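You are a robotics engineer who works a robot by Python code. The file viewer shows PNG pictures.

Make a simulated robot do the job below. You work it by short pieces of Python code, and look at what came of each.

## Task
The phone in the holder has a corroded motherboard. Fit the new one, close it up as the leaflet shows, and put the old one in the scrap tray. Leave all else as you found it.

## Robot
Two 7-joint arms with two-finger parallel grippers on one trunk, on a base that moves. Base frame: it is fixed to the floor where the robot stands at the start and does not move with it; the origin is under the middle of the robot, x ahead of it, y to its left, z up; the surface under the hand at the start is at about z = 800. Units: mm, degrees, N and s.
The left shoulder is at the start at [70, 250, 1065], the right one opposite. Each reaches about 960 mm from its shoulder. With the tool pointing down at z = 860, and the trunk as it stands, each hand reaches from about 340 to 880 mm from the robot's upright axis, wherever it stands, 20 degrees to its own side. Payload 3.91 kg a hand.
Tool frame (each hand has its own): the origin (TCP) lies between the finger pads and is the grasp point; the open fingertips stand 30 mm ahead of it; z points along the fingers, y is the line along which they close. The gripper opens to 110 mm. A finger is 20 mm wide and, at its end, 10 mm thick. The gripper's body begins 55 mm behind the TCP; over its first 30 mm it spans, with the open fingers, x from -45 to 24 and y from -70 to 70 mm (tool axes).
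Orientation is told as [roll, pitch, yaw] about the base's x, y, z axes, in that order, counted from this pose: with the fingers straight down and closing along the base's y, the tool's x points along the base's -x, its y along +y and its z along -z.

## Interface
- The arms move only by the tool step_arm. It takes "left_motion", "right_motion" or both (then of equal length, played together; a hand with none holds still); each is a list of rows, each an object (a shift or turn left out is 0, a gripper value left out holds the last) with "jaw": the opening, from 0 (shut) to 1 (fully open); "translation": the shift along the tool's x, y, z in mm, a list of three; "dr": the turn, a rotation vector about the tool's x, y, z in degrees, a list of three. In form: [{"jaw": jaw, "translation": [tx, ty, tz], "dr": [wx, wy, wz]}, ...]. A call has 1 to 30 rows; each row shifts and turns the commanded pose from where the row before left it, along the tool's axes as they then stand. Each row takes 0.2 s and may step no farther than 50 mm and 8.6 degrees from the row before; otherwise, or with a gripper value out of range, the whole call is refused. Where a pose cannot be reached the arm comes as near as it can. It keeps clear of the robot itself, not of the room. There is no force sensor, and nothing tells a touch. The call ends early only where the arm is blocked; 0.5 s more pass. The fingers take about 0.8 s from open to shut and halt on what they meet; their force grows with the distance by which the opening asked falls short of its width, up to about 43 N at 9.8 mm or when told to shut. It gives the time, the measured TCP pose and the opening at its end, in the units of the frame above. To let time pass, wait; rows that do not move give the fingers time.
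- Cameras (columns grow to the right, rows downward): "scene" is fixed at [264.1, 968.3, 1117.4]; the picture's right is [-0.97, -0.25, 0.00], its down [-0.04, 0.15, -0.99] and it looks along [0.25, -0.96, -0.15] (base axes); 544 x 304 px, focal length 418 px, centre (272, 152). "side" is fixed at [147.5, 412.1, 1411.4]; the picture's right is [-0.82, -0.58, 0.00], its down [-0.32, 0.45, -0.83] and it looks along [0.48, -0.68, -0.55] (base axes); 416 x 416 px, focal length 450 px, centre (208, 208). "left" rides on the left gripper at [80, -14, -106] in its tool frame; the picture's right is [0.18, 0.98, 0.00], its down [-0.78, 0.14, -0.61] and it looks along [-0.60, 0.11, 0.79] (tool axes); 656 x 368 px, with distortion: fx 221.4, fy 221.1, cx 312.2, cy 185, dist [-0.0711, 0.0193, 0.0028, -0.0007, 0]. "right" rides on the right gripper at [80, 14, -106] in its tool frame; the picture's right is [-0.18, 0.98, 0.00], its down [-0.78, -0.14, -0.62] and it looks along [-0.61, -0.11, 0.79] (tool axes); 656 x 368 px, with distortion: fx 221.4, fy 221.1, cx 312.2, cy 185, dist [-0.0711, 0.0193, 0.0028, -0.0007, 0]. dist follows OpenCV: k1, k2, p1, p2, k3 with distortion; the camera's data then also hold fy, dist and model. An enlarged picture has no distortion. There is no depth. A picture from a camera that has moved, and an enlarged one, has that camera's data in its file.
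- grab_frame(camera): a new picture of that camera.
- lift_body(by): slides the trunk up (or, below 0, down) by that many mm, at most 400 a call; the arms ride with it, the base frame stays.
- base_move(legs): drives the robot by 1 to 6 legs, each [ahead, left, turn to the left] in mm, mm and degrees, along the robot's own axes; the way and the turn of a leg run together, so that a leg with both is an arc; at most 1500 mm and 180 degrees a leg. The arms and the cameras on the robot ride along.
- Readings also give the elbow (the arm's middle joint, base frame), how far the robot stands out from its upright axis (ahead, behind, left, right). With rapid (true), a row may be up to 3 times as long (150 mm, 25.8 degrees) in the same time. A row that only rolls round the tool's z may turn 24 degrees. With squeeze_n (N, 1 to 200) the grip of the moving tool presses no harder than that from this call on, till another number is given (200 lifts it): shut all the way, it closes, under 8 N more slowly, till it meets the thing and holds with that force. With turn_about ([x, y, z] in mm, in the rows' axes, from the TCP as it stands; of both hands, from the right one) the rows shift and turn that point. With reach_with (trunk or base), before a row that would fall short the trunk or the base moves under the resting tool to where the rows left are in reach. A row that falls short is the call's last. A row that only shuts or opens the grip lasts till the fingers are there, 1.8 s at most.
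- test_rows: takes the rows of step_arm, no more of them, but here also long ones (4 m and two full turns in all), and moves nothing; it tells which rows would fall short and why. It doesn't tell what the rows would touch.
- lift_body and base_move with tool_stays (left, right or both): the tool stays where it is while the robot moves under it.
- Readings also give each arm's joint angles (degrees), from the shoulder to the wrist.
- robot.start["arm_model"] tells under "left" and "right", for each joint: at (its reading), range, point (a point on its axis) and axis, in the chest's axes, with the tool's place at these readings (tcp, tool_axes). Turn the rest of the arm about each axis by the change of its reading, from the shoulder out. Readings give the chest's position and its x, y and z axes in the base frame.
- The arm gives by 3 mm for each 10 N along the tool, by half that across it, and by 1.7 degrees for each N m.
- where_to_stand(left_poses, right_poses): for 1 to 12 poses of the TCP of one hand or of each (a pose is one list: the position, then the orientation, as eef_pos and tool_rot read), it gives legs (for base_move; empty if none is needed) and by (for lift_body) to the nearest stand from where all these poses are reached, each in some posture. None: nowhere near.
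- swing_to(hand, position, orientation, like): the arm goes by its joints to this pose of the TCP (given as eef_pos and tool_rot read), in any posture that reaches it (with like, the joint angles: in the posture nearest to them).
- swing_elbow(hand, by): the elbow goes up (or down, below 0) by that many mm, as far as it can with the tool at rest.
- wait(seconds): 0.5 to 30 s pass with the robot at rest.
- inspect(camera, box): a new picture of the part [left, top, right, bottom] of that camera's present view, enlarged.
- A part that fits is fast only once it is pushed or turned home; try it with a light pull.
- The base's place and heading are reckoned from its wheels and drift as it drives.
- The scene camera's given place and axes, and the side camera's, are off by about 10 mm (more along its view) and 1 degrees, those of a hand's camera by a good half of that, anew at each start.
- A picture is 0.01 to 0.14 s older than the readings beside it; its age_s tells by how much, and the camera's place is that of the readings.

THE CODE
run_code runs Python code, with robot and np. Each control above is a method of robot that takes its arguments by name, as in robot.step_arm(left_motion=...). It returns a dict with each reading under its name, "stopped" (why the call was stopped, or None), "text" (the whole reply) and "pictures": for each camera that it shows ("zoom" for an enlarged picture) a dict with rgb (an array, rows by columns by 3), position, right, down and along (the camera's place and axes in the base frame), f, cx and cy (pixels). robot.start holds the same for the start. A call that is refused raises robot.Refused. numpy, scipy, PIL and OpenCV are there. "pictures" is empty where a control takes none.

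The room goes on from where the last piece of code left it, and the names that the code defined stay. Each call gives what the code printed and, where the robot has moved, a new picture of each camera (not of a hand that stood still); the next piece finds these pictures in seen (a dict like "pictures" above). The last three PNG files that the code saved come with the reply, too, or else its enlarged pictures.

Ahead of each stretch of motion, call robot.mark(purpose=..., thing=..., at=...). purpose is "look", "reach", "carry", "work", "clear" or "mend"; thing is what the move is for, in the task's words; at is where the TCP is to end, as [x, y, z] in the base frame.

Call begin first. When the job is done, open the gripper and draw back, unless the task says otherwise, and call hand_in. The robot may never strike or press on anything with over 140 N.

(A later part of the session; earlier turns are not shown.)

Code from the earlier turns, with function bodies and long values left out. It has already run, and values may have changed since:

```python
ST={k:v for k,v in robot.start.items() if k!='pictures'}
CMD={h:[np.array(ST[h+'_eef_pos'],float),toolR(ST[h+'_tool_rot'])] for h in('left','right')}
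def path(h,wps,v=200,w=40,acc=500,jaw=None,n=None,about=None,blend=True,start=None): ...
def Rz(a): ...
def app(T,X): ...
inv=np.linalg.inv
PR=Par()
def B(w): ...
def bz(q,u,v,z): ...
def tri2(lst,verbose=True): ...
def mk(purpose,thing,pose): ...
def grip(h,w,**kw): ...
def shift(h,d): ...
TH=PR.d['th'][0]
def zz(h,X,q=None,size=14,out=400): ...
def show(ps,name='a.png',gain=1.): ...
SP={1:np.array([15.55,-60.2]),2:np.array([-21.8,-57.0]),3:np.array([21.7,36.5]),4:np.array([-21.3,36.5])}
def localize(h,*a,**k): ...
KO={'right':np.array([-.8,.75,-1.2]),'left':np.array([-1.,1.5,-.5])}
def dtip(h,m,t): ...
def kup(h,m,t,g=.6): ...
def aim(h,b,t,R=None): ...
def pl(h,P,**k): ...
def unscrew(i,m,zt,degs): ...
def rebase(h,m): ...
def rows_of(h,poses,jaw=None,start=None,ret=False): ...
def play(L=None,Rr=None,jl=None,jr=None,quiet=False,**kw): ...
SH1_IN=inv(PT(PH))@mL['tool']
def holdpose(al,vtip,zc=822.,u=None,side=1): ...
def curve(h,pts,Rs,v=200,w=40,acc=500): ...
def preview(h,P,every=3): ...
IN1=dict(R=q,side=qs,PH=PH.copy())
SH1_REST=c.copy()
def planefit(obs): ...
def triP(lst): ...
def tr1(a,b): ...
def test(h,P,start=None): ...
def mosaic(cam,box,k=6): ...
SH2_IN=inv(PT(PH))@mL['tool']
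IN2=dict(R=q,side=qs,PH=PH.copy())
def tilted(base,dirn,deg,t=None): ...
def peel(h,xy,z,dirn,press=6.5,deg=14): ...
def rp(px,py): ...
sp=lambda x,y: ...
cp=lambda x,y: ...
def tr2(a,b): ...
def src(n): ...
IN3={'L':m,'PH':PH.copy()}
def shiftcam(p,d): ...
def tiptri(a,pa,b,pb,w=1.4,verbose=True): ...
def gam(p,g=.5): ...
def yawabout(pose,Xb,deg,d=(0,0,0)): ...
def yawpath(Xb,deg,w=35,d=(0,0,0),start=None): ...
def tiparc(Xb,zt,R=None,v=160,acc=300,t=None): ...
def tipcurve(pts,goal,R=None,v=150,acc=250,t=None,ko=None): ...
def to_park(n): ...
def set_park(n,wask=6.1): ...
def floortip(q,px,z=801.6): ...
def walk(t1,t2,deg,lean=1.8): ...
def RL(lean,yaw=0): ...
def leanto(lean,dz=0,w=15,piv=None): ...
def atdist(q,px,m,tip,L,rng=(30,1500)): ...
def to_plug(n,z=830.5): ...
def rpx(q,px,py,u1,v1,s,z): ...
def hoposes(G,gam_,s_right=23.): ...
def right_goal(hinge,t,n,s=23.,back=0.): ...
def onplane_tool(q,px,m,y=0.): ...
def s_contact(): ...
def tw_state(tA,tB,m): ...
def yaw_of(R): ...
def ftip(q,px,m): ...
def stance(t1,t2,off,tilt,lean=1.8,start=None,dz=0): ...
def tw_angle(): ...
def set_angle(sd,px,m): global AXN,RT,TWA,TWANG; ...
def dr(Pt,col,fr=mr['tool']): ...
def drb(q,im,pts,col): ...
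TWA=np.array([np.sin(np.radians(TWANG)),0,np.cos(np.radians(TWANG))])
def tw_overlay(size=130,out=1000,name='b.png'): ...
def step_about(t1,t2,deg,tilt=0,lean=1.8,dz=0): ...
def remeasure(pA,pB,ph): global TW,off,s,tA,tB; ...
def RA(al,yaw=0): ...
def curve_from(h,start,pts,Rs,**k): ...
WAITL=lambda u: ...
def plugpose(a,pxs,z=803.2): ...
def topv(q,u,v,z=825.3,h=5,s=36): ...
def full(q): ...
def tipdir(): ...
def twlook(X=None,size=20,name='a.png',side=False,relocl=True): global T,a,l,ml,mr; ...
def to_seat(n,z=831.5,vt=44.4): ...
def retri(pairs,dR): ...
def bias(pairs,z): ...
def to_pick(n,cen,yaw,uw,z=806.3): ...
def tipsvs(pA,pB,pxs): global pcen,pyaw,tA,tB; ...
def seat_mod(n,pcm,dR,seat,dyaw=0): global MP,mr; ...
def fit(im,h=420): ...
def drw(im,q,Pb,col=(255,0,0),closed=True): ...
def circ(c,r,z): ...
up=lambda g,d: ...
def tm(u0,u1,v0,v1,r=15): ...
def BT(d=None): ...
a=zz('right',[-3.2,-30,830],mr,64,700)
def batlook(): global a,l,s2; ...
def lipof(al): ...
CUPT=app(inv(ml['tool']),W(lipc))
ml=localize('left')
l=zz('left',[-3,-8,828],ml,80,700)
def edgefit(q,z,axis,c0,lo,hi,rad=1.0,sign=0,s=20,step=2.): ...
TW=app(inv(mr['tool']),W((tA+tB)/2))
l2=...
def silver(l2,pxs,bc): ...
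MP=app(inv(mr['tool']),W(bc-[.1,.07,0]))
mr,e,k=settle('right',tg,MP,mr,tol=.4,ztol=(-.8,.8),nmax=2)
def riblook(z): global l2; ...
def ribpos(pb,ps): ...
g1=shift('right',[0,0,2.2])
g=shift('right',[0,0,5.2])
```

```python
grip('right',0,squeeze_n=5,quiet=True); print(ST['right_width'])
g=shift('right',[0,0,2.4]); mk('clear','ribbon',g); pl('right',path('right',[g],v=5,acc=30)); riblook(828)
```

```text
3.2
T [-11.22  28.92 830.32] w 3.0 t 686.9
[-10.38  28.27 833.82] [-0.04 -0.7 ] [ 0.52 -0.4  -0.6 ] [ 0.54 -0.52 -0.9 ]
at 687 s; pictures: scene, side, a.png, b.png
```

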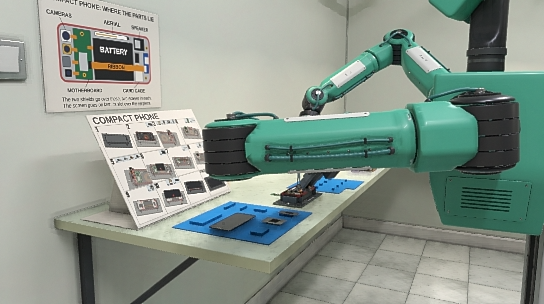

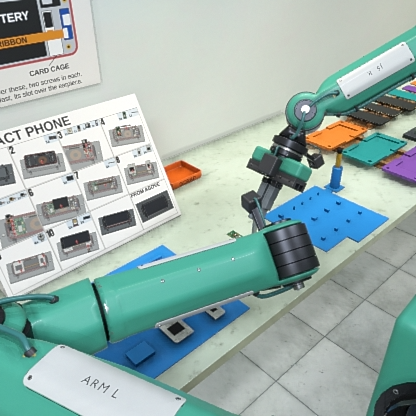

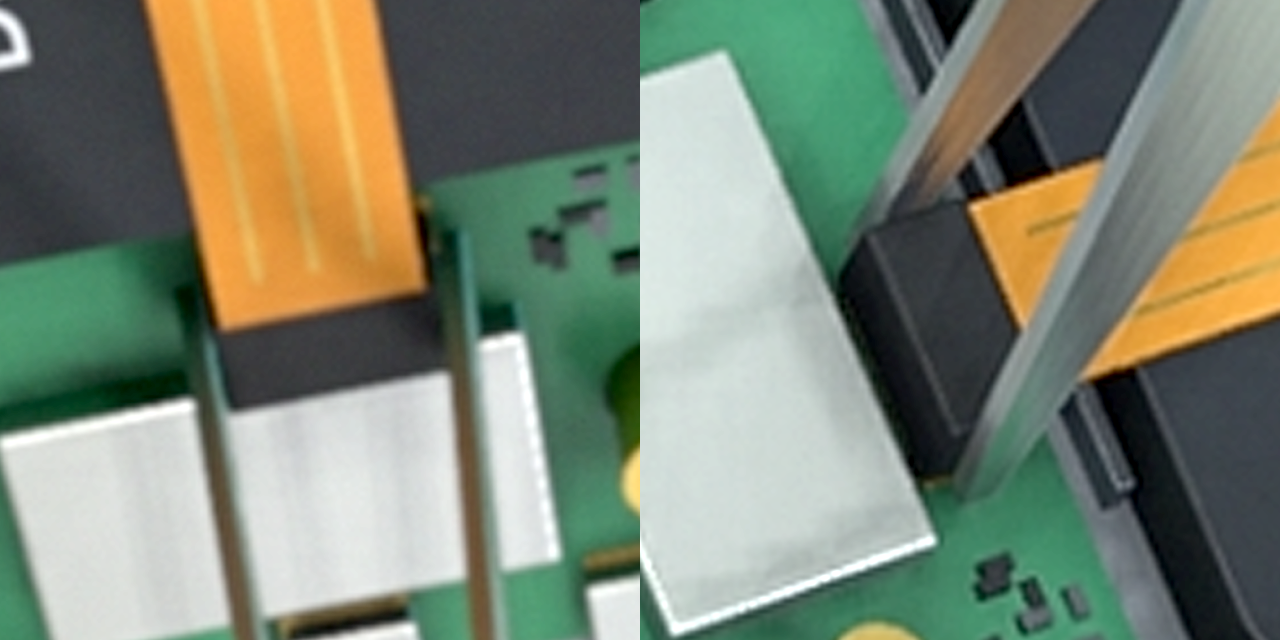

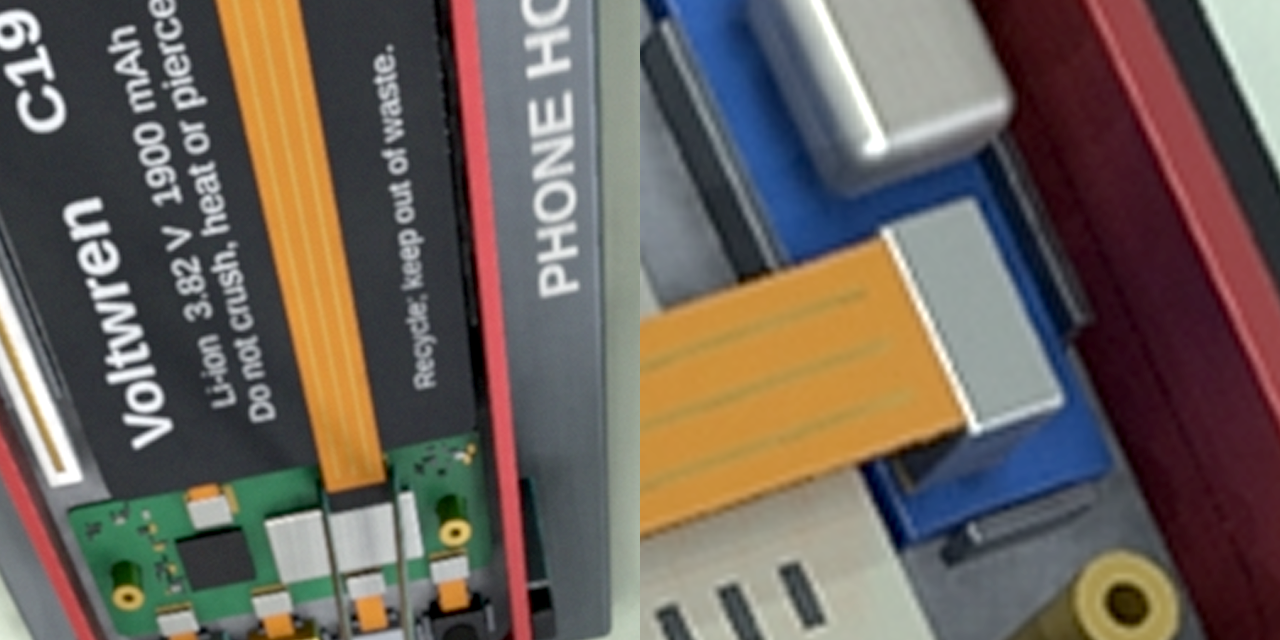

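```python
grip('right',0,squeeze_n=200,quiet=True); print(ST['right_width']); grip('right',0,squeeze_n=5,quiet=True); print(ST['right_width'])
g=shift('right',[0,0,2.2]); mk('clear','ribbon',g); pl('right',path('right',[g],v=5,acc=30)); riblook(828)
```

```text
1.9
2.7
T [-11.45  28.59 832.28] w 2.4 t 688.8
[-10.6   27.93 835.78] [-0.17 -0.61] [ 0.3  -0.76 -0.86] [ 0.54 -0.52 -0.9 ]
at 689 s; pictures: scene, side, a.png, b.png
```

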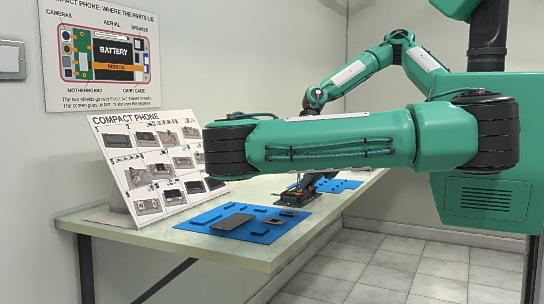

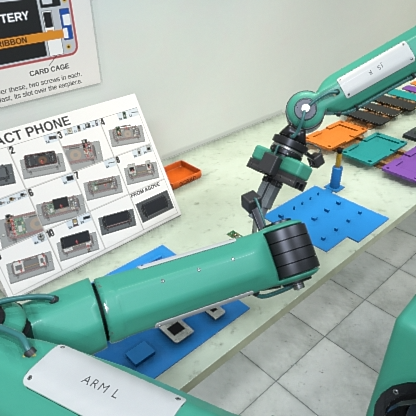

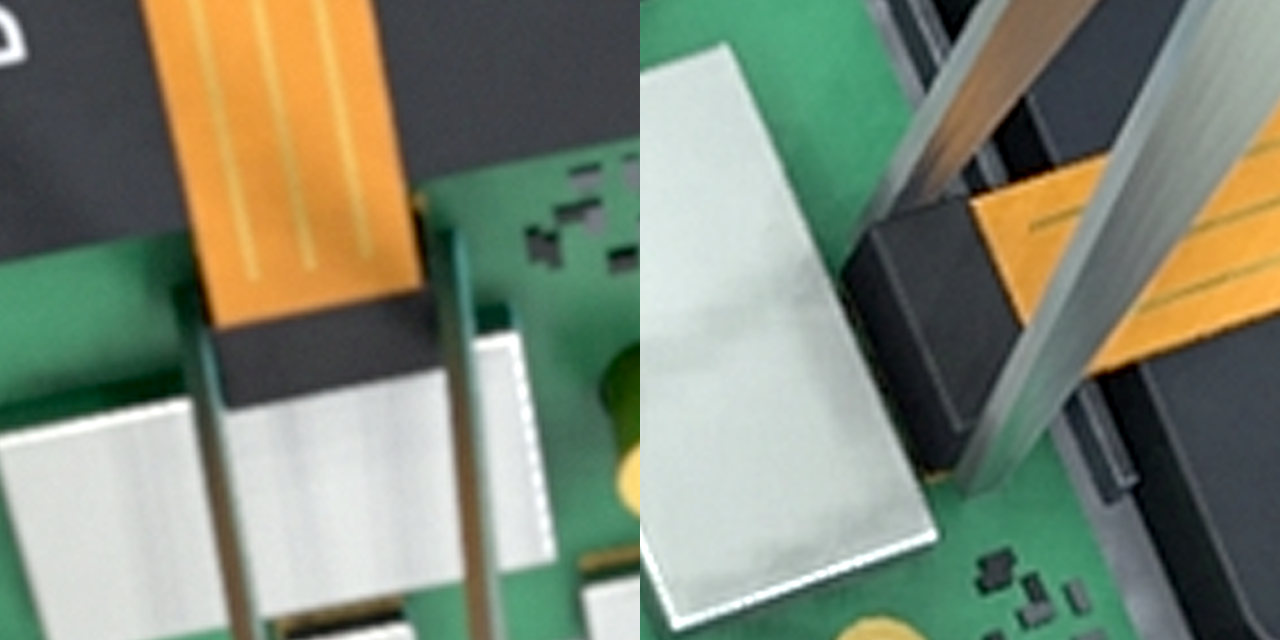

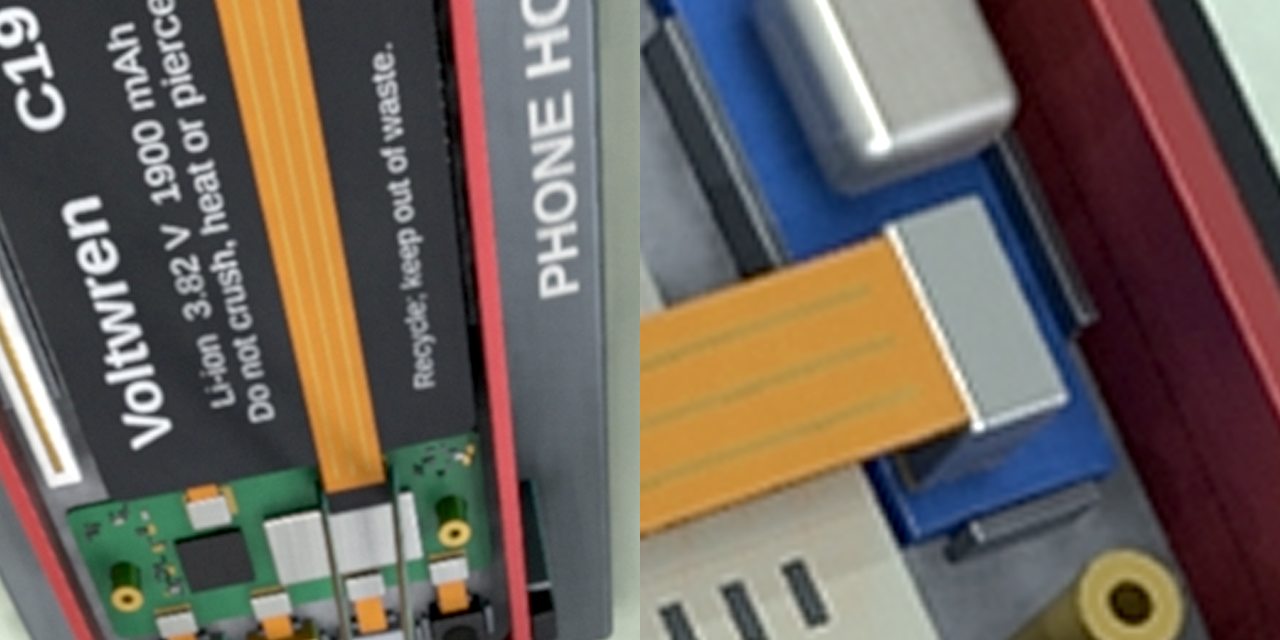

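```python
grip('right',0,squeeze_n=200,quiet=True); print(ST['right_width']); grip('right',0,squeeze_n=7.5,quiet=True); print(ST['right_width'])
g=shift('right',[0,0,2.2]); mk('clear','ribbon',g); pl('right',[g]); twlook([-10.3,28,828],22,relocl=False); l2=zz('left',[-10.3,-57,828],ml,22,640); sd=tw_overlay(); print(dtip('right',mr,MP))
```

```text
1.6
2.2
T [-10.98  29.26 834.58] w 2.2 t 691.1
[ 0.74990952 -0.12186824 -0.78079358]
at 691 s; pictures: scene, side, a.png, b.png
```

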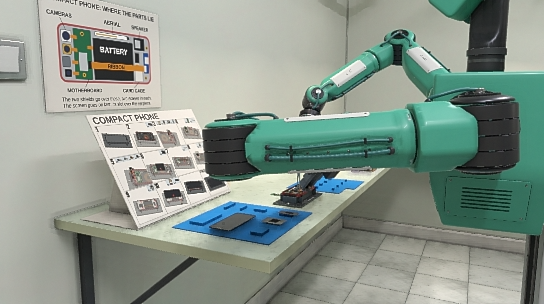

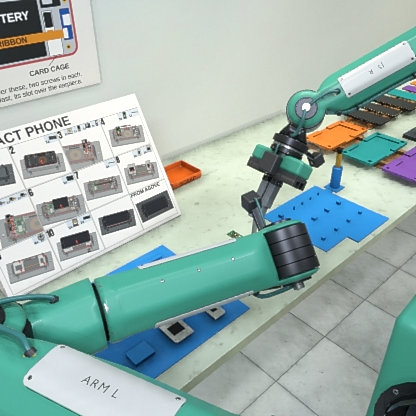

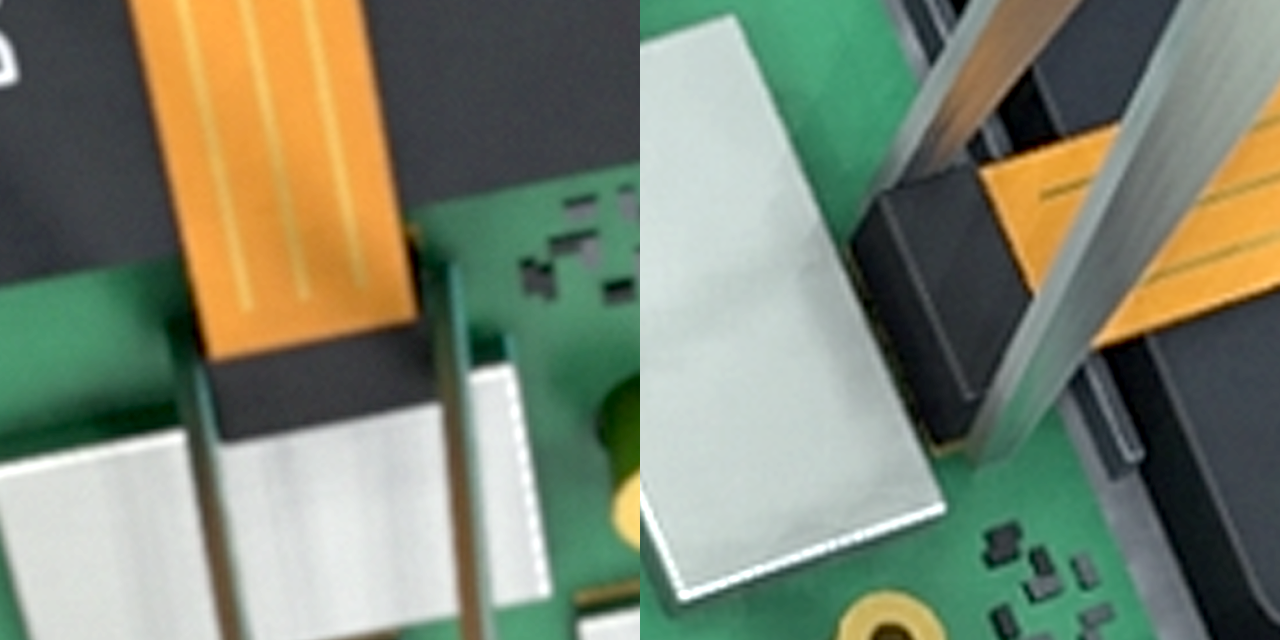

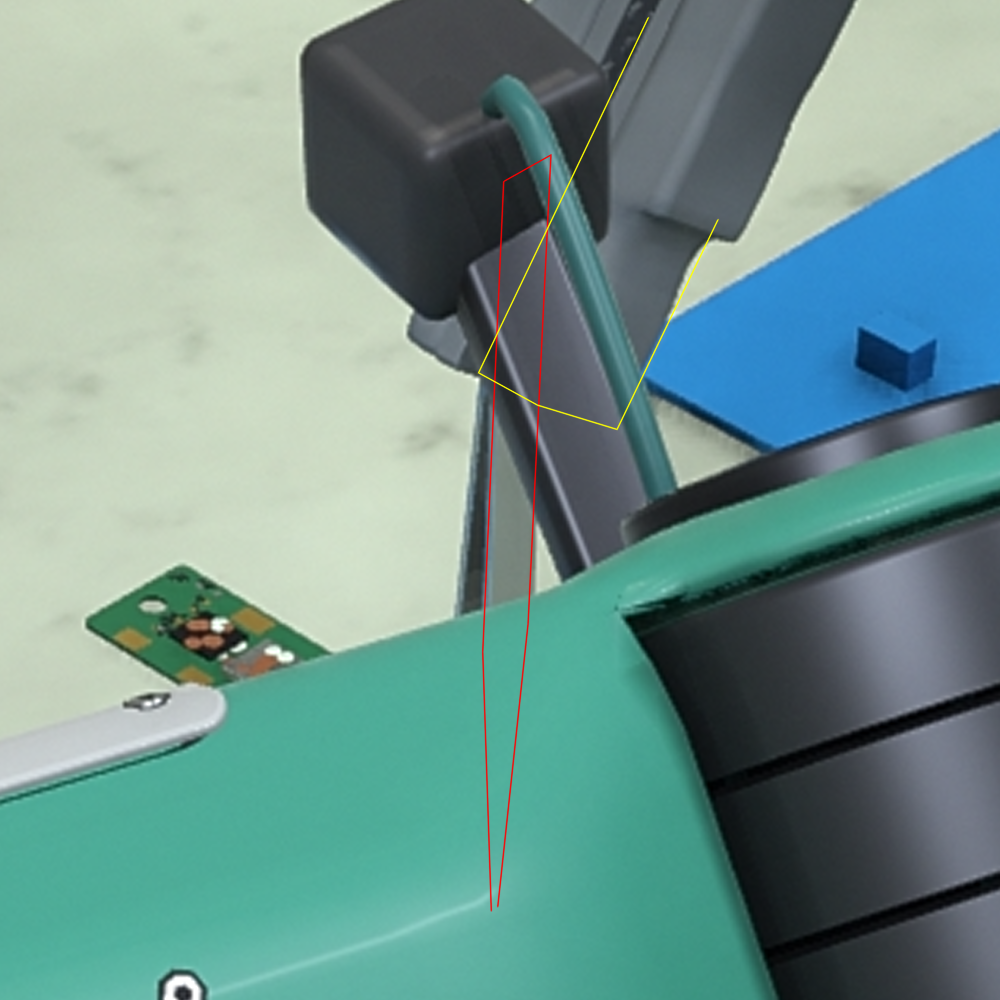

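```python
from scipy.spatial import cKDTree
def boxpts(lo,hi,st=5.):
    g=[np.linspace(a_,b_,max(2,int((b_-a_)/st)+1)) for a_,b_ in zip(lo,hi)]; P=np.stack(np.meshgrid(*g,indexing='ij'),-1).reshape(-1,3)
    m=np.zeros(len(P),bool)
    for k in range(3): m|=(P[:,k]==g[k][0])|(P[:,k]==g[k][-1])
    return P[m]
def handpts(h,w):
    s=-14 if h=='left' else 14
    return {'fing':np.vstack([boxpts([-10,-w/2-11,0],[10,w/2+11,30],3),boxpts([-13,-w/2-19,-55],[13,w/2+19,0],4)]),'body':np.vstack([boxpts([-45,-70,-85],[24,70,-55]),boxpts([-55,-70,-150],[35,70,-85],8)]),'cam':np.vstack([boxpts([65,s-20,-145],[110,s+20,-98]),boxpts([30,s-10,-150],[80,s+10,-125])])}
HR=handpts('right',2); HR['tw']=np.array([TW-k*TWA+n*np.array([TWA[2],0,-TWA[0]])+[0,y,0] for k in range(-8,110,2) for n in (-4.5,4.5) for y in (-4.5,4.5)])
HL=handpts('left',18.4); HL['cup']=np.array([CUPT+14*(np.cos(t)*np.array([0,1.,0])+np.sin(t)*np.array([np.cos(np.radians(35)),0,np.sin(np.radians(35))])) for t in np.linspace(0,6.28,40)])
def clear_(gl,Tr):
    out=[]
    for kr,Pr in HR.items():
        tr=cKDTree(Pr@Tr[:3,:3].T+Tr[:3,3])
        for kl,Pl in HL.items(): out.append((round(tr.query(Pl@gl[1].T+gl[0])[0].min()),kl,kr))
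    return sorted(out)[:3]
LIPB=CUPT-14*np.array([np.cos(np.radians(35)),0,np.sin(np.radians(35))])
for al in (52,62,70):
  for yaw in (55,70,85):
    for v in (0,-12):
        g=aim('left',[-10.5,v,829],LIPB,RA(al,yaw)); low=min(B(p)[2] for p in (np.vstack([HL['body'],HL['fing']])@g[1].T+g[0])[::7])
        print(al,yaw,v,clear_(g,mr['tool']),round(low), B(g[0]+g[1]@CUPT).round(0))
```

```text
52 55 0 [(0, 'cam', 'body'), (1, 'fing', 'tw'), (11, 'body', 'fing')] 841 [ -0.  -7. 832.]
52 55 -12 [(1, 'cam', 'body'), (1, 'fing', 'tw'), (5, 'body', 'fing')] 841 [ -0. -19. 832.]
52 70 0 [(0, 'cam', 'body'), (1, 'fing', 'tw'), (16, 'cup', 'tw')] 841 [  1.  -4. 832.]
52 70 -12 [(1, 'cam', 'body'), (4, 'fing', 'tw'), (13, 'body', 'fing')] 841 [  1. -16. 832.]
52 85 0 [(0, 'cam', 'body'), (0, 'fing', 'tw'), (13, 'cup', 'tw')] 841 [  2.  -0. 832.]
52 85 -12 [(1, 'cam', 'body'), (8, 'fing', 'tw'), (13, 'cam', 'fing')] 841 [  2. -12. 832.]
62 55 0 [(1, 'fing', 'tw'), (12, 'cam', 'body'), (19, 'cup', 'tw')] 842 [ -1.  -6. 835.]
62 55 -12 [(1, 'fing', 'tw'), (4, 'cam', 'body'), (22, 'body', 'fing')] 842 [ -1. -18. 835.]
62 70 0 [(1, 'fing', 'tw'), (2, 'cam', 'body'), (16, 'cup', 'tw')] 842 [  1.  -4. 835.]
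62 70 -12 [(2, 'cam', 'body'), (4, 'fing', 'tw'), (27, 'cup', 'tw')] 842 [  1. -16. 835.]
62 85 0 [(2, 'cam', 'body'), (4, 'fing', 'tw'), (13, 'cup', 'tw')] 842 [  1.  -0. 835.]
62 85 -12 [(1, 'cam', 'body'), (9, 'fing', 'tw'), (24, 'cup', 'tw')] 842 [  1. -12. 835.]
70 55 0 [(0, 'fing', 'tw'), (18, 'cup', 'tw'), (29, 'cam', 'body')] 840 [ -2.  -6. 836.]
70 55 -12 [(1, 'fing', 'tw'), (20, 'cam', 'body'), (30, 'cup', 'tw')] 840 [ -2. -18. 836.]
70 70 0 [(1, 'fing', 'tw'), (15, 'cup', 'tw'), (17, 'cam', 'body')] 840 [ -0.  -3. 836.]
70 70 -12 [(5, 'fing', 'tw'), (10, 'cam', 'body'), (27, 'cup', 'tw')] 840 [ -0. -15. 836.]
70 85 0 [(3, 'fing', 'tw'), (9, 'cam', 'body'), (12, 'cup', 'tw')] 840 [  0.  -0. 836.]
70 85 -12 [(8, 'cam', 'body'), (14, 'fing', 'tw'), (24, 'cup', 'tw')] 840 [  0. -12. 836.]
at 691 s; pictures: none, as the robot has not moved
```

```python
for al,yaw,v in ((75,85,-12),(78,90,-12),(80,80,-14),(82,75,-14),(82,90,-8)):
    g=aim('left',[-10.5,v,829.5],LIPB,RA(al,yaw)); low=min(B(p)[2] for p in (np.vstack([HL['body'],HL['fing']])@g[1].T+g[0])[::7])
    print(al,yaw,v,clear_(g,mr['tool']),round(low), B(g[0]+g[1]@CUPT).round(0)); test('left',path('left',[shift('left',[-30,-60,0]),g],v=200,w=60))
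```

```text
75 85 -12 [(15, 'fing', 'tw'), (23, 'cam', 'body'), (24, 'cup', 'tw')] 829 [ -0. -12. 838.]
every row is in reach
78 90 -12 [(16, 'fing', 'tw'), (23, 'cup', 'tw'), (31, 'cam', 'body')] 823 [ -1. -11. 838.]
every row is in reach
80 80 -14 [(17, 'fing', 'tw'), (27, 'cup', 'tw'), (39, 'cam', 'body')] 819 [ -1. -15. 839.]
every row is in reach
82 75 -14 [(15, 'fing', 'tw'), (28, 'cup', 'tw'), (44, 'fing', 'fing')] 814 [ -2. -16. 839.]
every row is in reach
82 90 -8 [(12, 'fing', 'tw'), (19, 'cup', 'tw'), (43, 'cam', 'body')] 814 [ -2.  -7. 839.]
every row is in reach
at 691 s; pictures: scene, side
```

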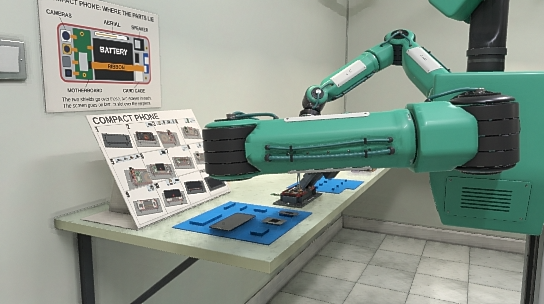

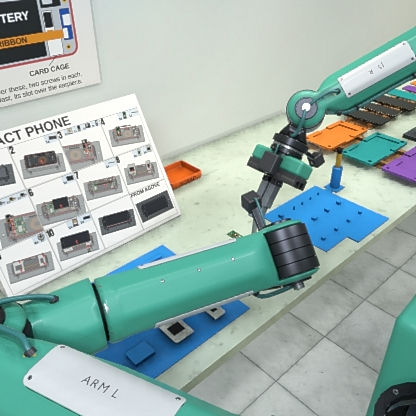

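```python
RH=RA(76,85); KO['left']=np.array([0,-.3,.5]); gL=aim('left',[-10.5,-12,834],LIPB,RH)
PL=curve('left',[up(gL,[-55,45,16]),up(gL,[-40,0,12]),up(gL,[-3,0,10]),gL[0]],[(.6,RH),(1,RH)],v=90,acc=150,w=35)
print([(B(p+R@LIPB).round(0).tolist(),clear_((p,R),mr['tool'])[0][0]) for p,R in PL])
if min(clear_(g,mr['tool'])[0][0] for g in PL)>11 and test('left',PL):
    mk('reach','ribbon',gL); pl('left',PL); ml=localize('left'); mr=localize('right',verbose=False); print(B(app(ml['tool'],LIPB)).round(1))
    a=zz('right',[-10,-3,832],mr,60,700); l=zz('left',[-10,0,832],ml,80,700); show([gam(a,.8),gam(l,.8)],'a.png')
```

```text
[([-77.0, 110.0, 852.0], 71), ([-76.0, 101.0, 852.0], 65), ([-75.0, 88.0, 850.0], 54), ([-73.0, 71.0, 849.0], 43), ([-71.0, 54.0, 848.0], 34), ([-68.0, 37.0, 847.0], 29), ([-62.0, 21.0, 847.0], 25), ([-56.0, 5.0, 847.0], 25), ([-46.0, -8.0, 845.0], 26), ([-29.0, -12.0, 844.0], 18), ([-16.0, -12.0, 843.0], 16), ([-11.0, -12.0, 836.0], 16), ([-10.0, -12.0, 834.0], 16)]
every row is in reach
left loc n 26 4 187 med 0.03 0.17 0.09 sd 0.02 B [-37.53 -10.93 864.52] -cmd [-0.19 -1.57 -0.29] [0.1  0.21 0.12]
[-10.8 -13.2 833.1]
at 694 s; pictures: scene, left, side, a.png
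```

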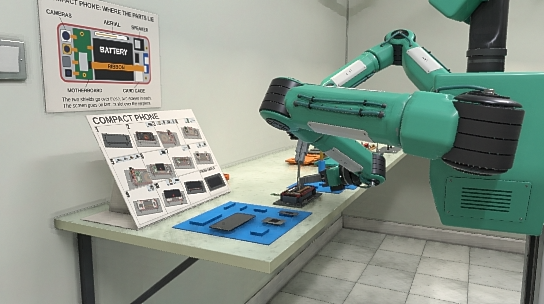

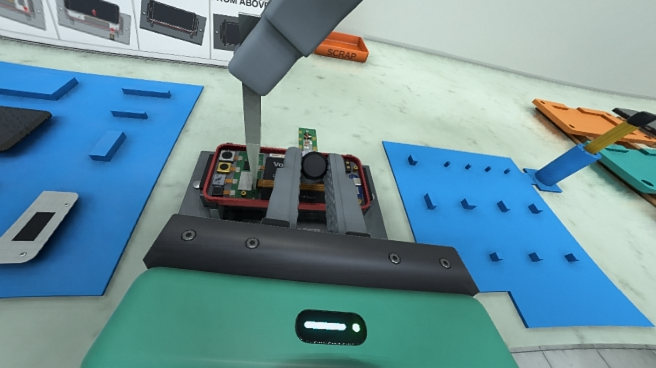

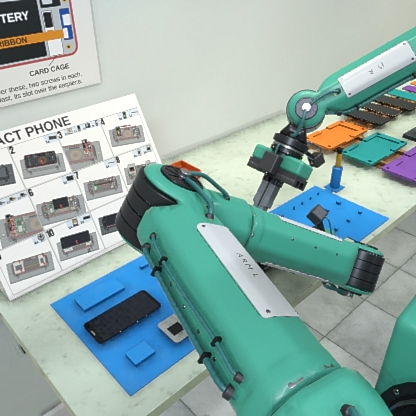

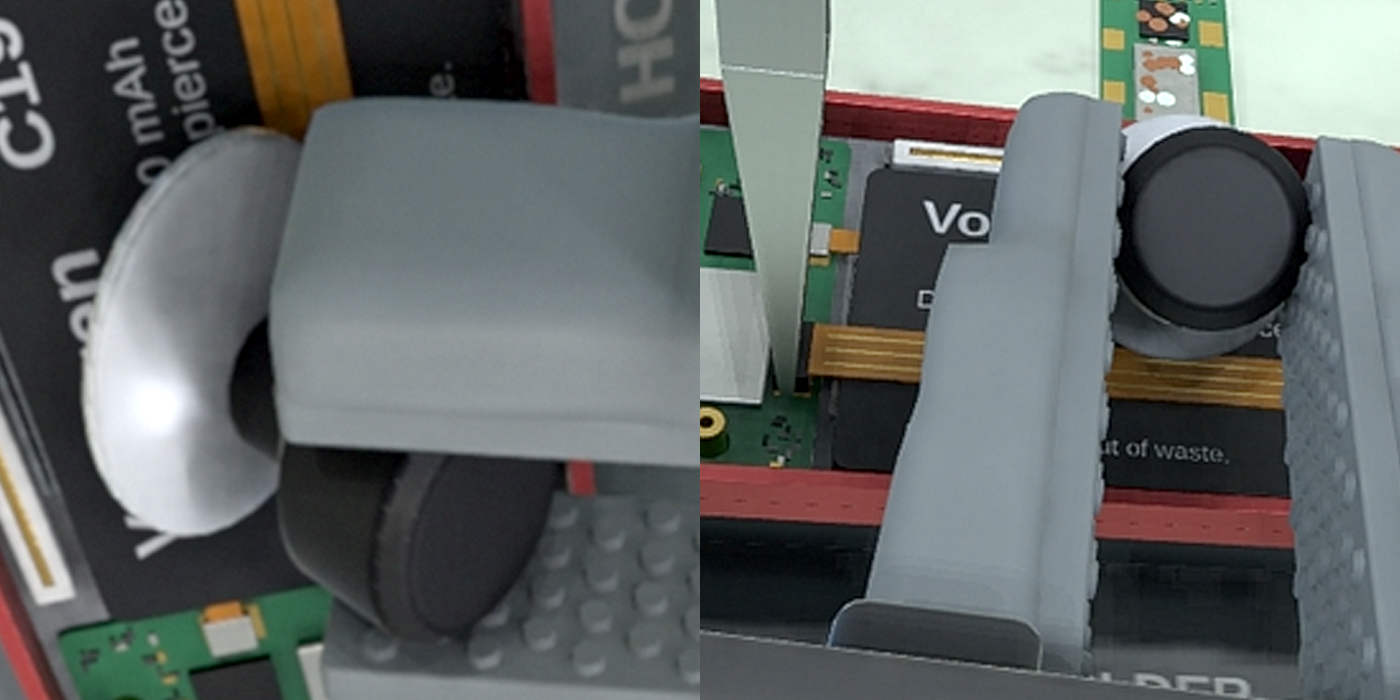

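```python
kup('left',ml,LIPB,.8); g=aim('left',[-10.5,-12.5,827.2],LIPB); mk('work','ribbon',g); pl('left',path('left',[g],v=7,acc=30))
ml=localize('left',verbose=False); print(B(app(ml['tool'],LIPB)).round(1)); twlook([-10.3,28,828],22,name='b.png',relocl=False)
g=shift('right',[0,0,2.6]); mk('clear','ribbon',g); pl('right',[g]); twlook([-10.3,28,828],22); print(dtip('right',mr,MP))
```

```text
[-11.  -12.5 828.6]
T [-11.5   28.83 835.44] w 2.6 t 695.2
T [-11.15  28.86 837.06] w 2.6 t 695.7
[ 0.57941427 -0.52252784 -0.87548357]
at 696 s; pictures: scene, left, side, b.png, a.png
```

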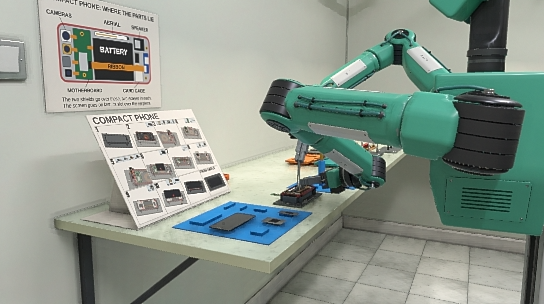

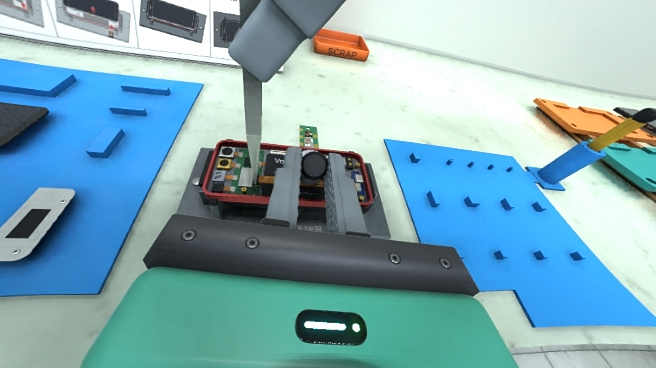

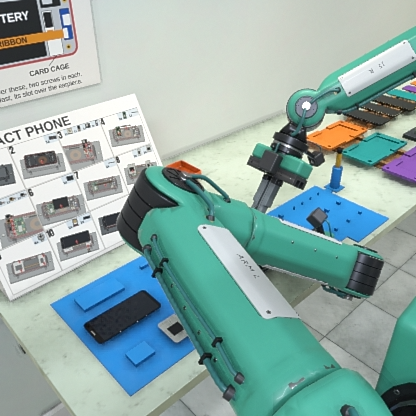

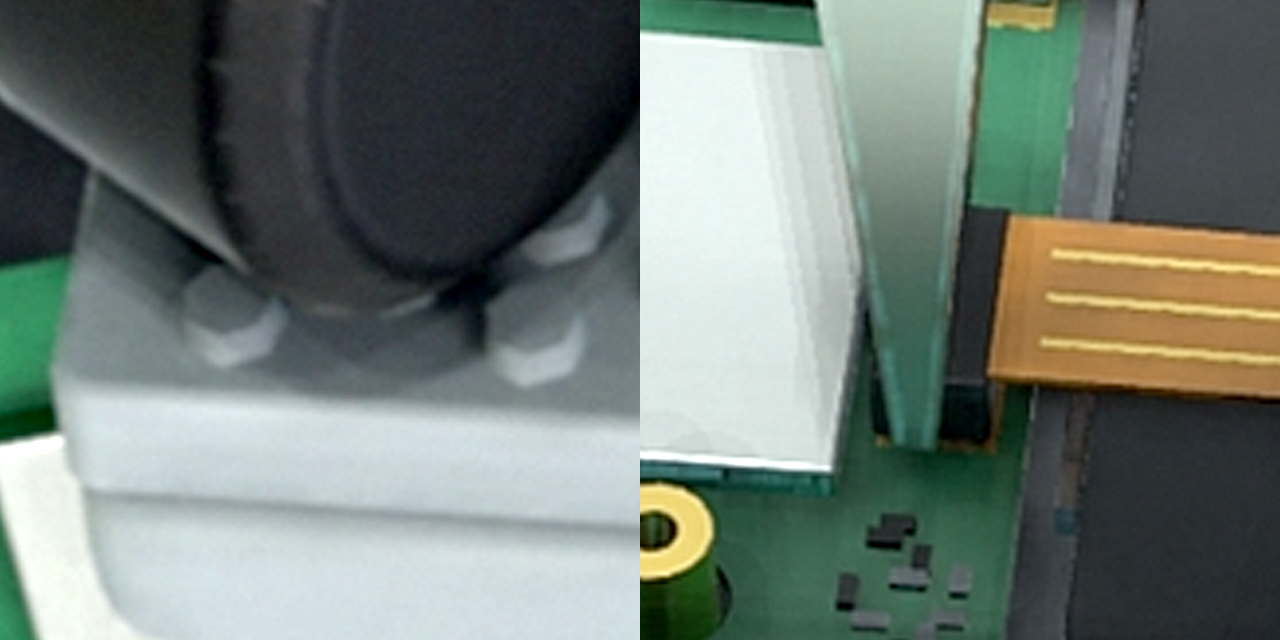

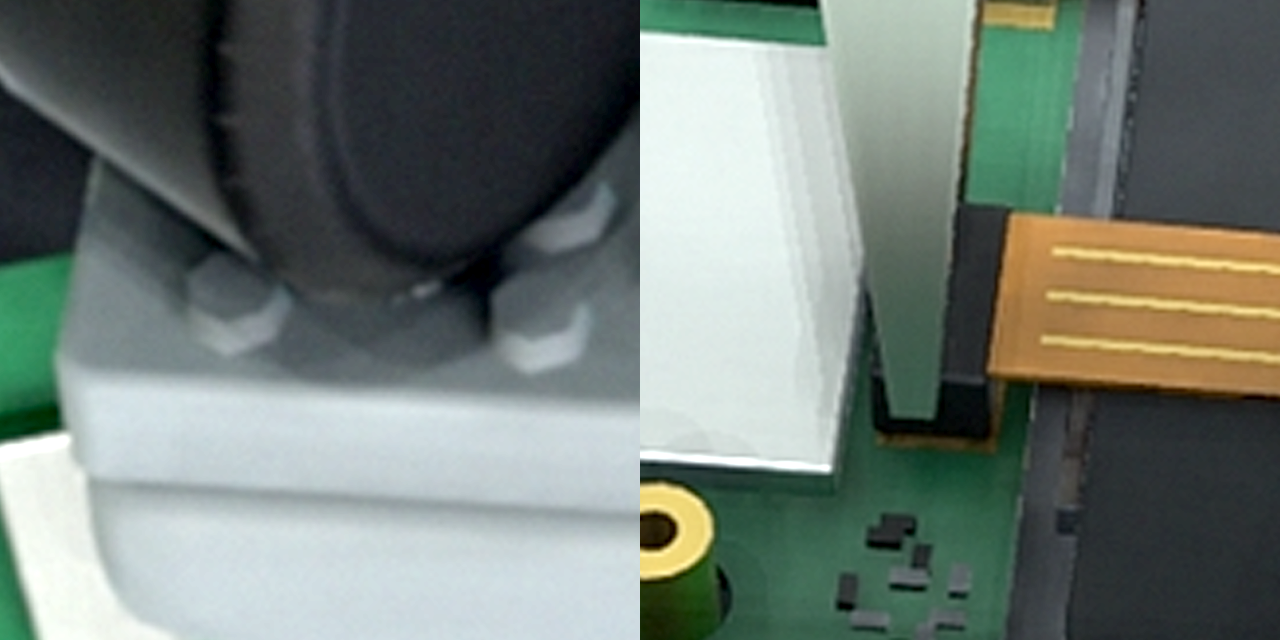

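```python
g=shift('right',[0,0,2.4]); mk('clear','ribbon',g); pl('right',[g]); twlook([-10.3,28,829],22,relocl=False); print(dtip('right',mr,MP))
lw=zz('left',[-10.5,22,890],ml,150,900); show([gam(lw,.8)],'b.png')
```

```text
right loc n 11 3 28 med 0.04 0.2 0.24 sd 0.09 B [-11.06  11.42 949.42] -cmd [0.66 0.23 0.2 ] [-0.21 -0.18 -0.01]
T [-10.73  29.2  840.52] w 2.0 t 696.3
[ 0.99122346 -0.16208341  0.13657386]
at 696 s; pictures: scene, right, side, a.png, b.png
```

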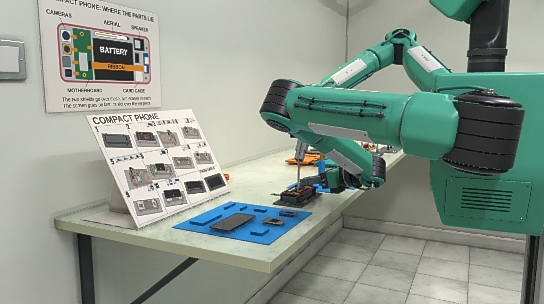

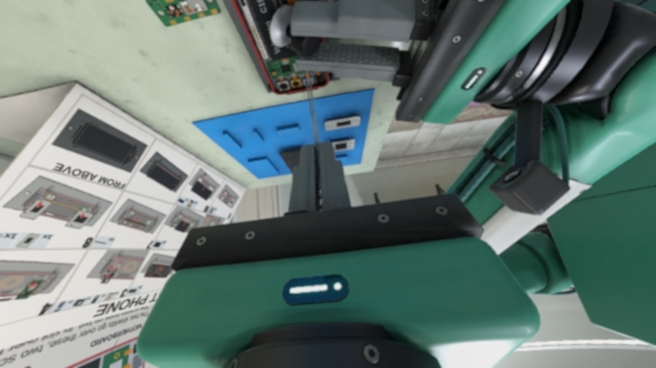

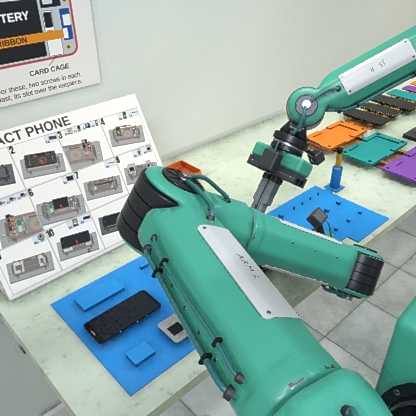

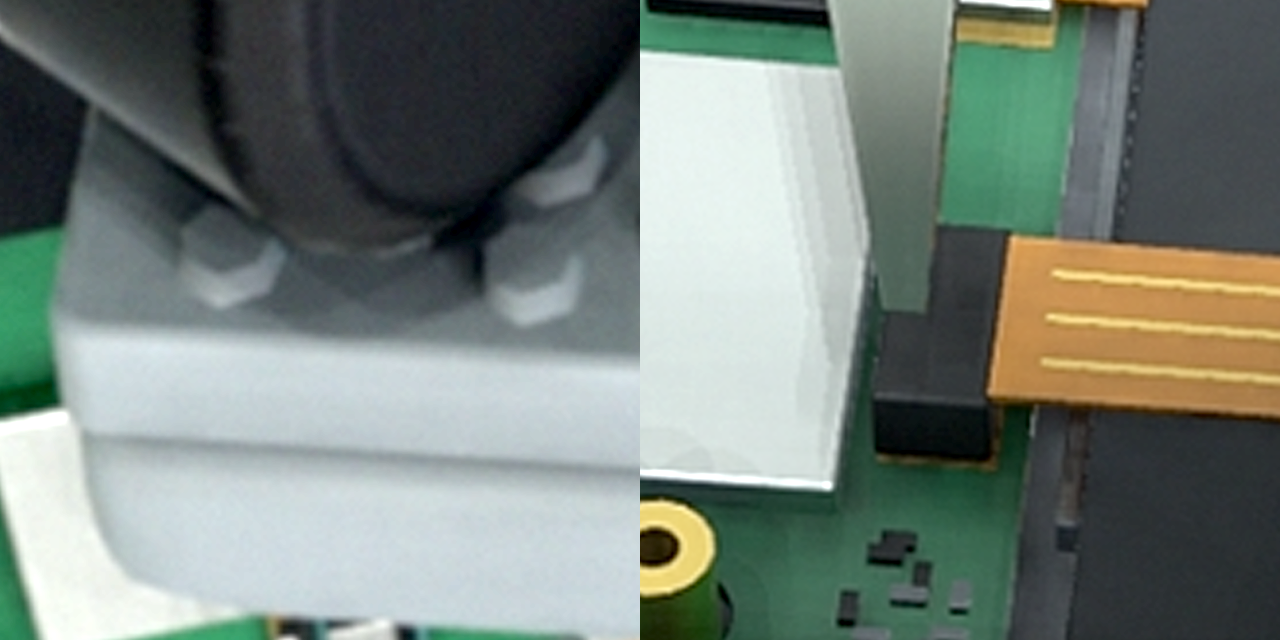

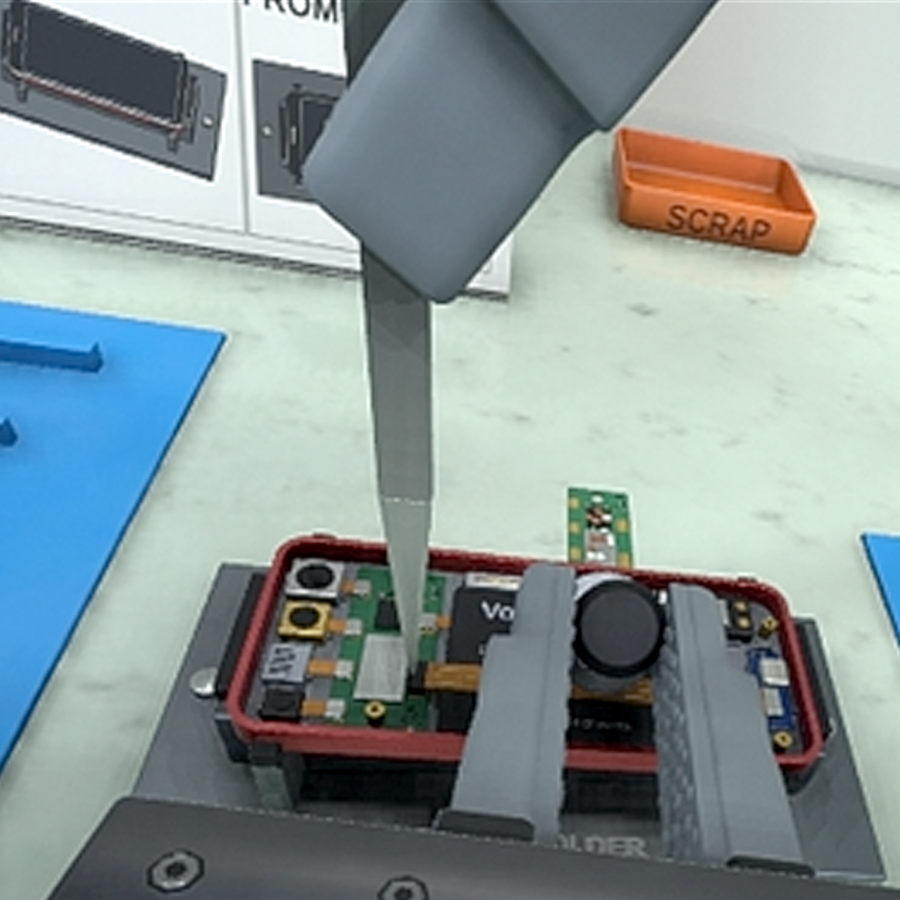

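```python
grip('right',0,squeeze_n=200,quiet=True); twlook([-10.3,28,829],22,relocl=False)
def desc(D):
    if isinstance(D,dict):
        if 'rgb' in D: return 'pic%s@%s'%(D['rgb'].shape,B(D['position']).round(0))
        return {k:desc(v) for k,v in D.items()}
    if isinstance(D,np.ndarray) and D.shape==(4,4): return 'T',B(D[:3,3]).round(2).tolist(),(Rz(-TH)@D[:3,:3]).round(3).T.tolist()
    if isinstance(D,np.ndarray) and D.shape==(3,3): return 'R',(Rz(-TH)@D).round(3).T.tolist()
    if isinstance(D,(list,tuple)): return [desc(x) for x in D]
    return D
for n in ['SH1','SH1_IN','SH1_REST','REST1','SH2','SH2_IN','SH2_REST','REST2','RG','tcpG','TW_HOME','DRV','DRV_HOME','TUBE','RDRV','SCREEN_IN','SCREEN_REST','ZSH']: print(n,desc(globals()[n]))
print({k:PR.d[k].round(1) for k in ('P1','P2','P3','P5')})
print(ST['right_joint angles'],ST["right joints allow a turn about the tool's z of"],[j['range'] for j in robot.start['arm_model']['right']['joints']] if 'joints' in robot.start['arm_model']['right'] else '')
```

```text
right loc n 11 3 27 med 0.05 0.23 0.21 sd 0.09 B [-11.47  11.07 948.35] -cmd [ 0.25 -0.12 -0.87] [-0.15 -0.11  0.  ]
T [-11.28  28.96 839.46] w 0.8 t 696.9
SH1 [-1.8 44. ]
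SH1_IN ('T', [-543.61, 193.96, 873.46], [[-0.981, -0.196, -0.006], [-0.196, 0.981, 0.004], [0.005, 0.006, -1.0]])
SH1_REST [-41.72028229 256.57735221 809.96206836]
REST1 [-41.9 256. ]
SH2 [ -5.  -48.8]
SH2_IN ('T', [-527.56, 103.28, 873.67], [[-0.022, 1.0, -0.003], [1.0, 0.022, 0.001], [0.001, -0.003, -1.0]])
SH2_REST [-49.45100565 179.7859929  810.05930919]
REST2 [-49.1 179.6]
RG ('R', [[0.027, 0.406, 0.914], [0.998, -0.065, 0.0], [0.06, 0.912, -0.407]])
tcpG [-105.96007761 -288.10250378  823.23755387]
TW_HOME ('T', [-105.81, -288.1, 824.09], [[0.024, 0.41, 0.912], [0.998, -0.064, 0.002], [0.059, 0.91, -0.411]])
DRV [  55.7 -364.4]
DRV_HOME {'T': ('T', [54.81, -363.84, 893.76], [[-1.0, -0.002, 0.008], [-0.002, 1.0, -0.011], [-0.008, -0.011, -1.0]]), 'cmd': [array([ 473.1595427 , -622.40057634,  892.81061577]), ('R', [[-1.0, 0.0, 0.006], [0.0, 1.0, -0.01], [-0.006, -0.01, -1.0]])]}
TUBE [  54.75624574 -364.36566688]
RDRV ('R', [[-0.999, -0.0, 0.044], [0.0, 1.0, 0.0], [-0.044, 0.0, -0.999]])
SCREEN_IN ('T', [-0.26, -0.08, 876.36], [[-1.0, -0.003, -0.002], [-0.003, 1.0, 0.004], [0.002, 0.004, -1.0]])
SCREEN_REST {'T': ('T', [44.74, 304.28, 855.12], [[-1.0, -0.002, -0.001], [-0.002, 1.0, 0.0], [0.001, 0.0, -1.0]]), 'cmd': [array([598.77910368,  33.23145056, 853.15769136]), ('R', [[-1.0, -0.001, -0.001], [-0.001, 1.0, -0.003], [0.001, -0.003, -1.0]])]}
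ZSH 829.85
{'P1': array([-57.6, -22.4, 171.5, 188.4]), 'P2': array([-57.6, -22.4, 237.3, 262.7]), 'P3': array([-54.6, -25.4, 310.7, 349.4]), 'P5': array([ 25.6,  63.8, 261.6, 348.4])}
[-39.7, 136.6, 32.6, 117.5, -29.1, 37.0, 118.6] [70.0, -310.0]
at 697 s; pictures: scene, side, a.png
```

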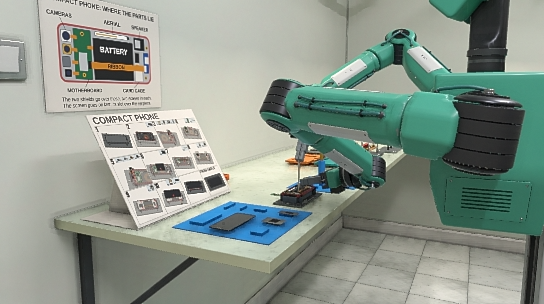

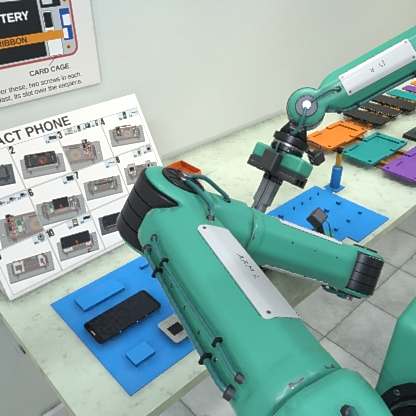

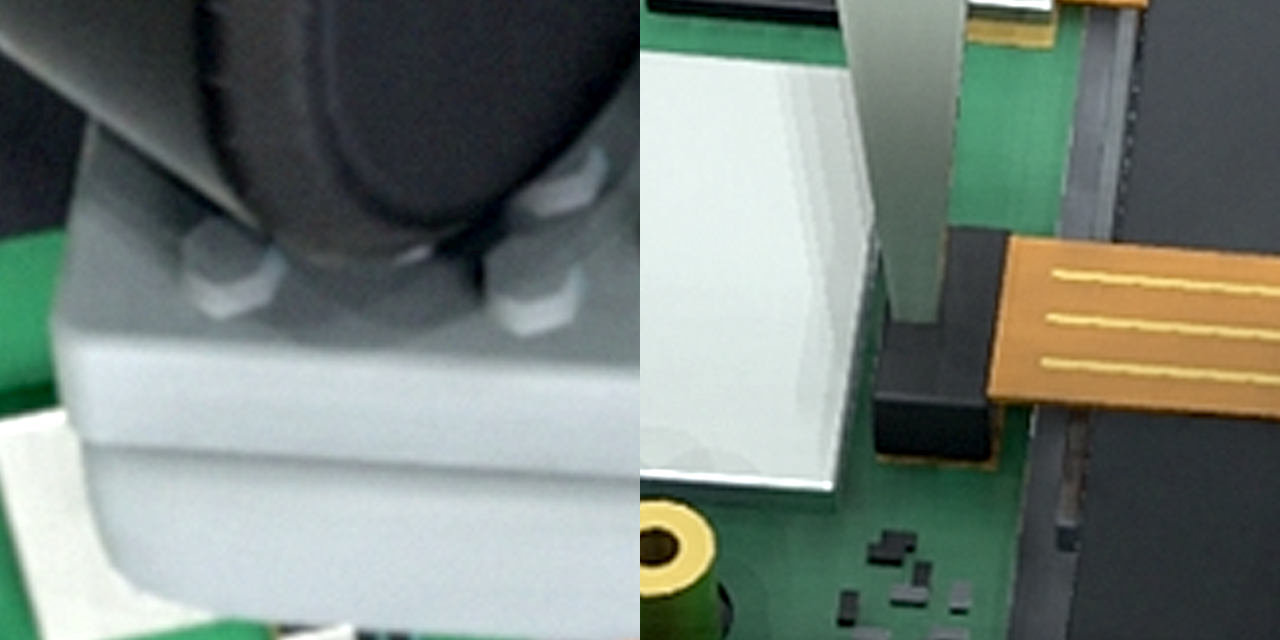

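```python
def onplane(q,px,p0,n):
    d=q['along']+q['right']*(px[0]-q['cx'])/q['f']+q['down']*(px[1]-q['cy'])/q['f']; return q['position']+d*((p0-q['position'])@n)/(d@n)
Tt=mr['tool']; pt_=onplane(l,(273,322),Tt[:3,3]+Tt[:3,1]*1.0,Tt[:3,1]); print(B(pt_).round(2)); TW2=app(inv(Tt),pt_); TW2[1]=0; print(TW2.round(2),TW.round(2),(TW2-TW)@TWA,np.cross(TW2-TW,TWA)[1])
print(SH1_IN.round(3),SH2_IN.round(3))
for k,nm in ((IN1,'IN1'),(IN2,'IN2'),(IN3,'IN3')): print(nm,desc(k))
print(desc(SH1_REST),SP)
```

```text
[-12.47  29.26 831.44]
[ 52.71   0.   105.92] [48.34 -0.2  99.2 ] 8.017225614974679 0.33795970001681264
[[ -1.      0.002   0.006  -2.146]
 [  0.002   1.      0.004  44.211]
 [ -0.006   0.004  -1.    873.393]
 [  0.      0.      0.      1.   ]] [[  0.177   0.984   0.001  -4.38 ]
 [  0.984  -0.177  -0.003 -47.845]
 [ -0.003   0.001  -1.    873.649]
 [  0.      0.      0.      1.   ]]
IN1 {'R': 'pic(876, 1064, 3)@[ 13. -56. 984.]', 'side': 'pic(420, 642, 3)@[-472.  578. 1406.]', 'PH': array([ 0.33173975, -0.0176081 , -0.0125873 ]), 'L': 'pic(1144, 1144, 3)@[ -5.  41. 989.]', 'PHL': array([ 0.33173975, -0.0176081 , -0.0125873 ])}
IN2 {'R': 'pic(876, 1064, 3)@[   9. -143.  963.]', 'side': 'pic(420, 642, 3)@[-472.  578. 1406.]', 'PH': array([ 0.33096134, -0.14758579,  0.13811693])}
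IN3 {'L': 'pic(1180, 2099, 3)@[ 16.  89. 971.]', 'PH': array([-0.07828612, -0.24828684, -0.02316716])}
[-41.72028229 256.57735221 809.96206836] {1: array([ 15.55, -60.2 ]), 2: array([-21.88965595, -56.98170728]), 3: array([21.4641609 , 36.39690466]), 4: array([-21.47076146,  36.55796256])}
at 697 s; pictures: none, as the robot has not moved
```

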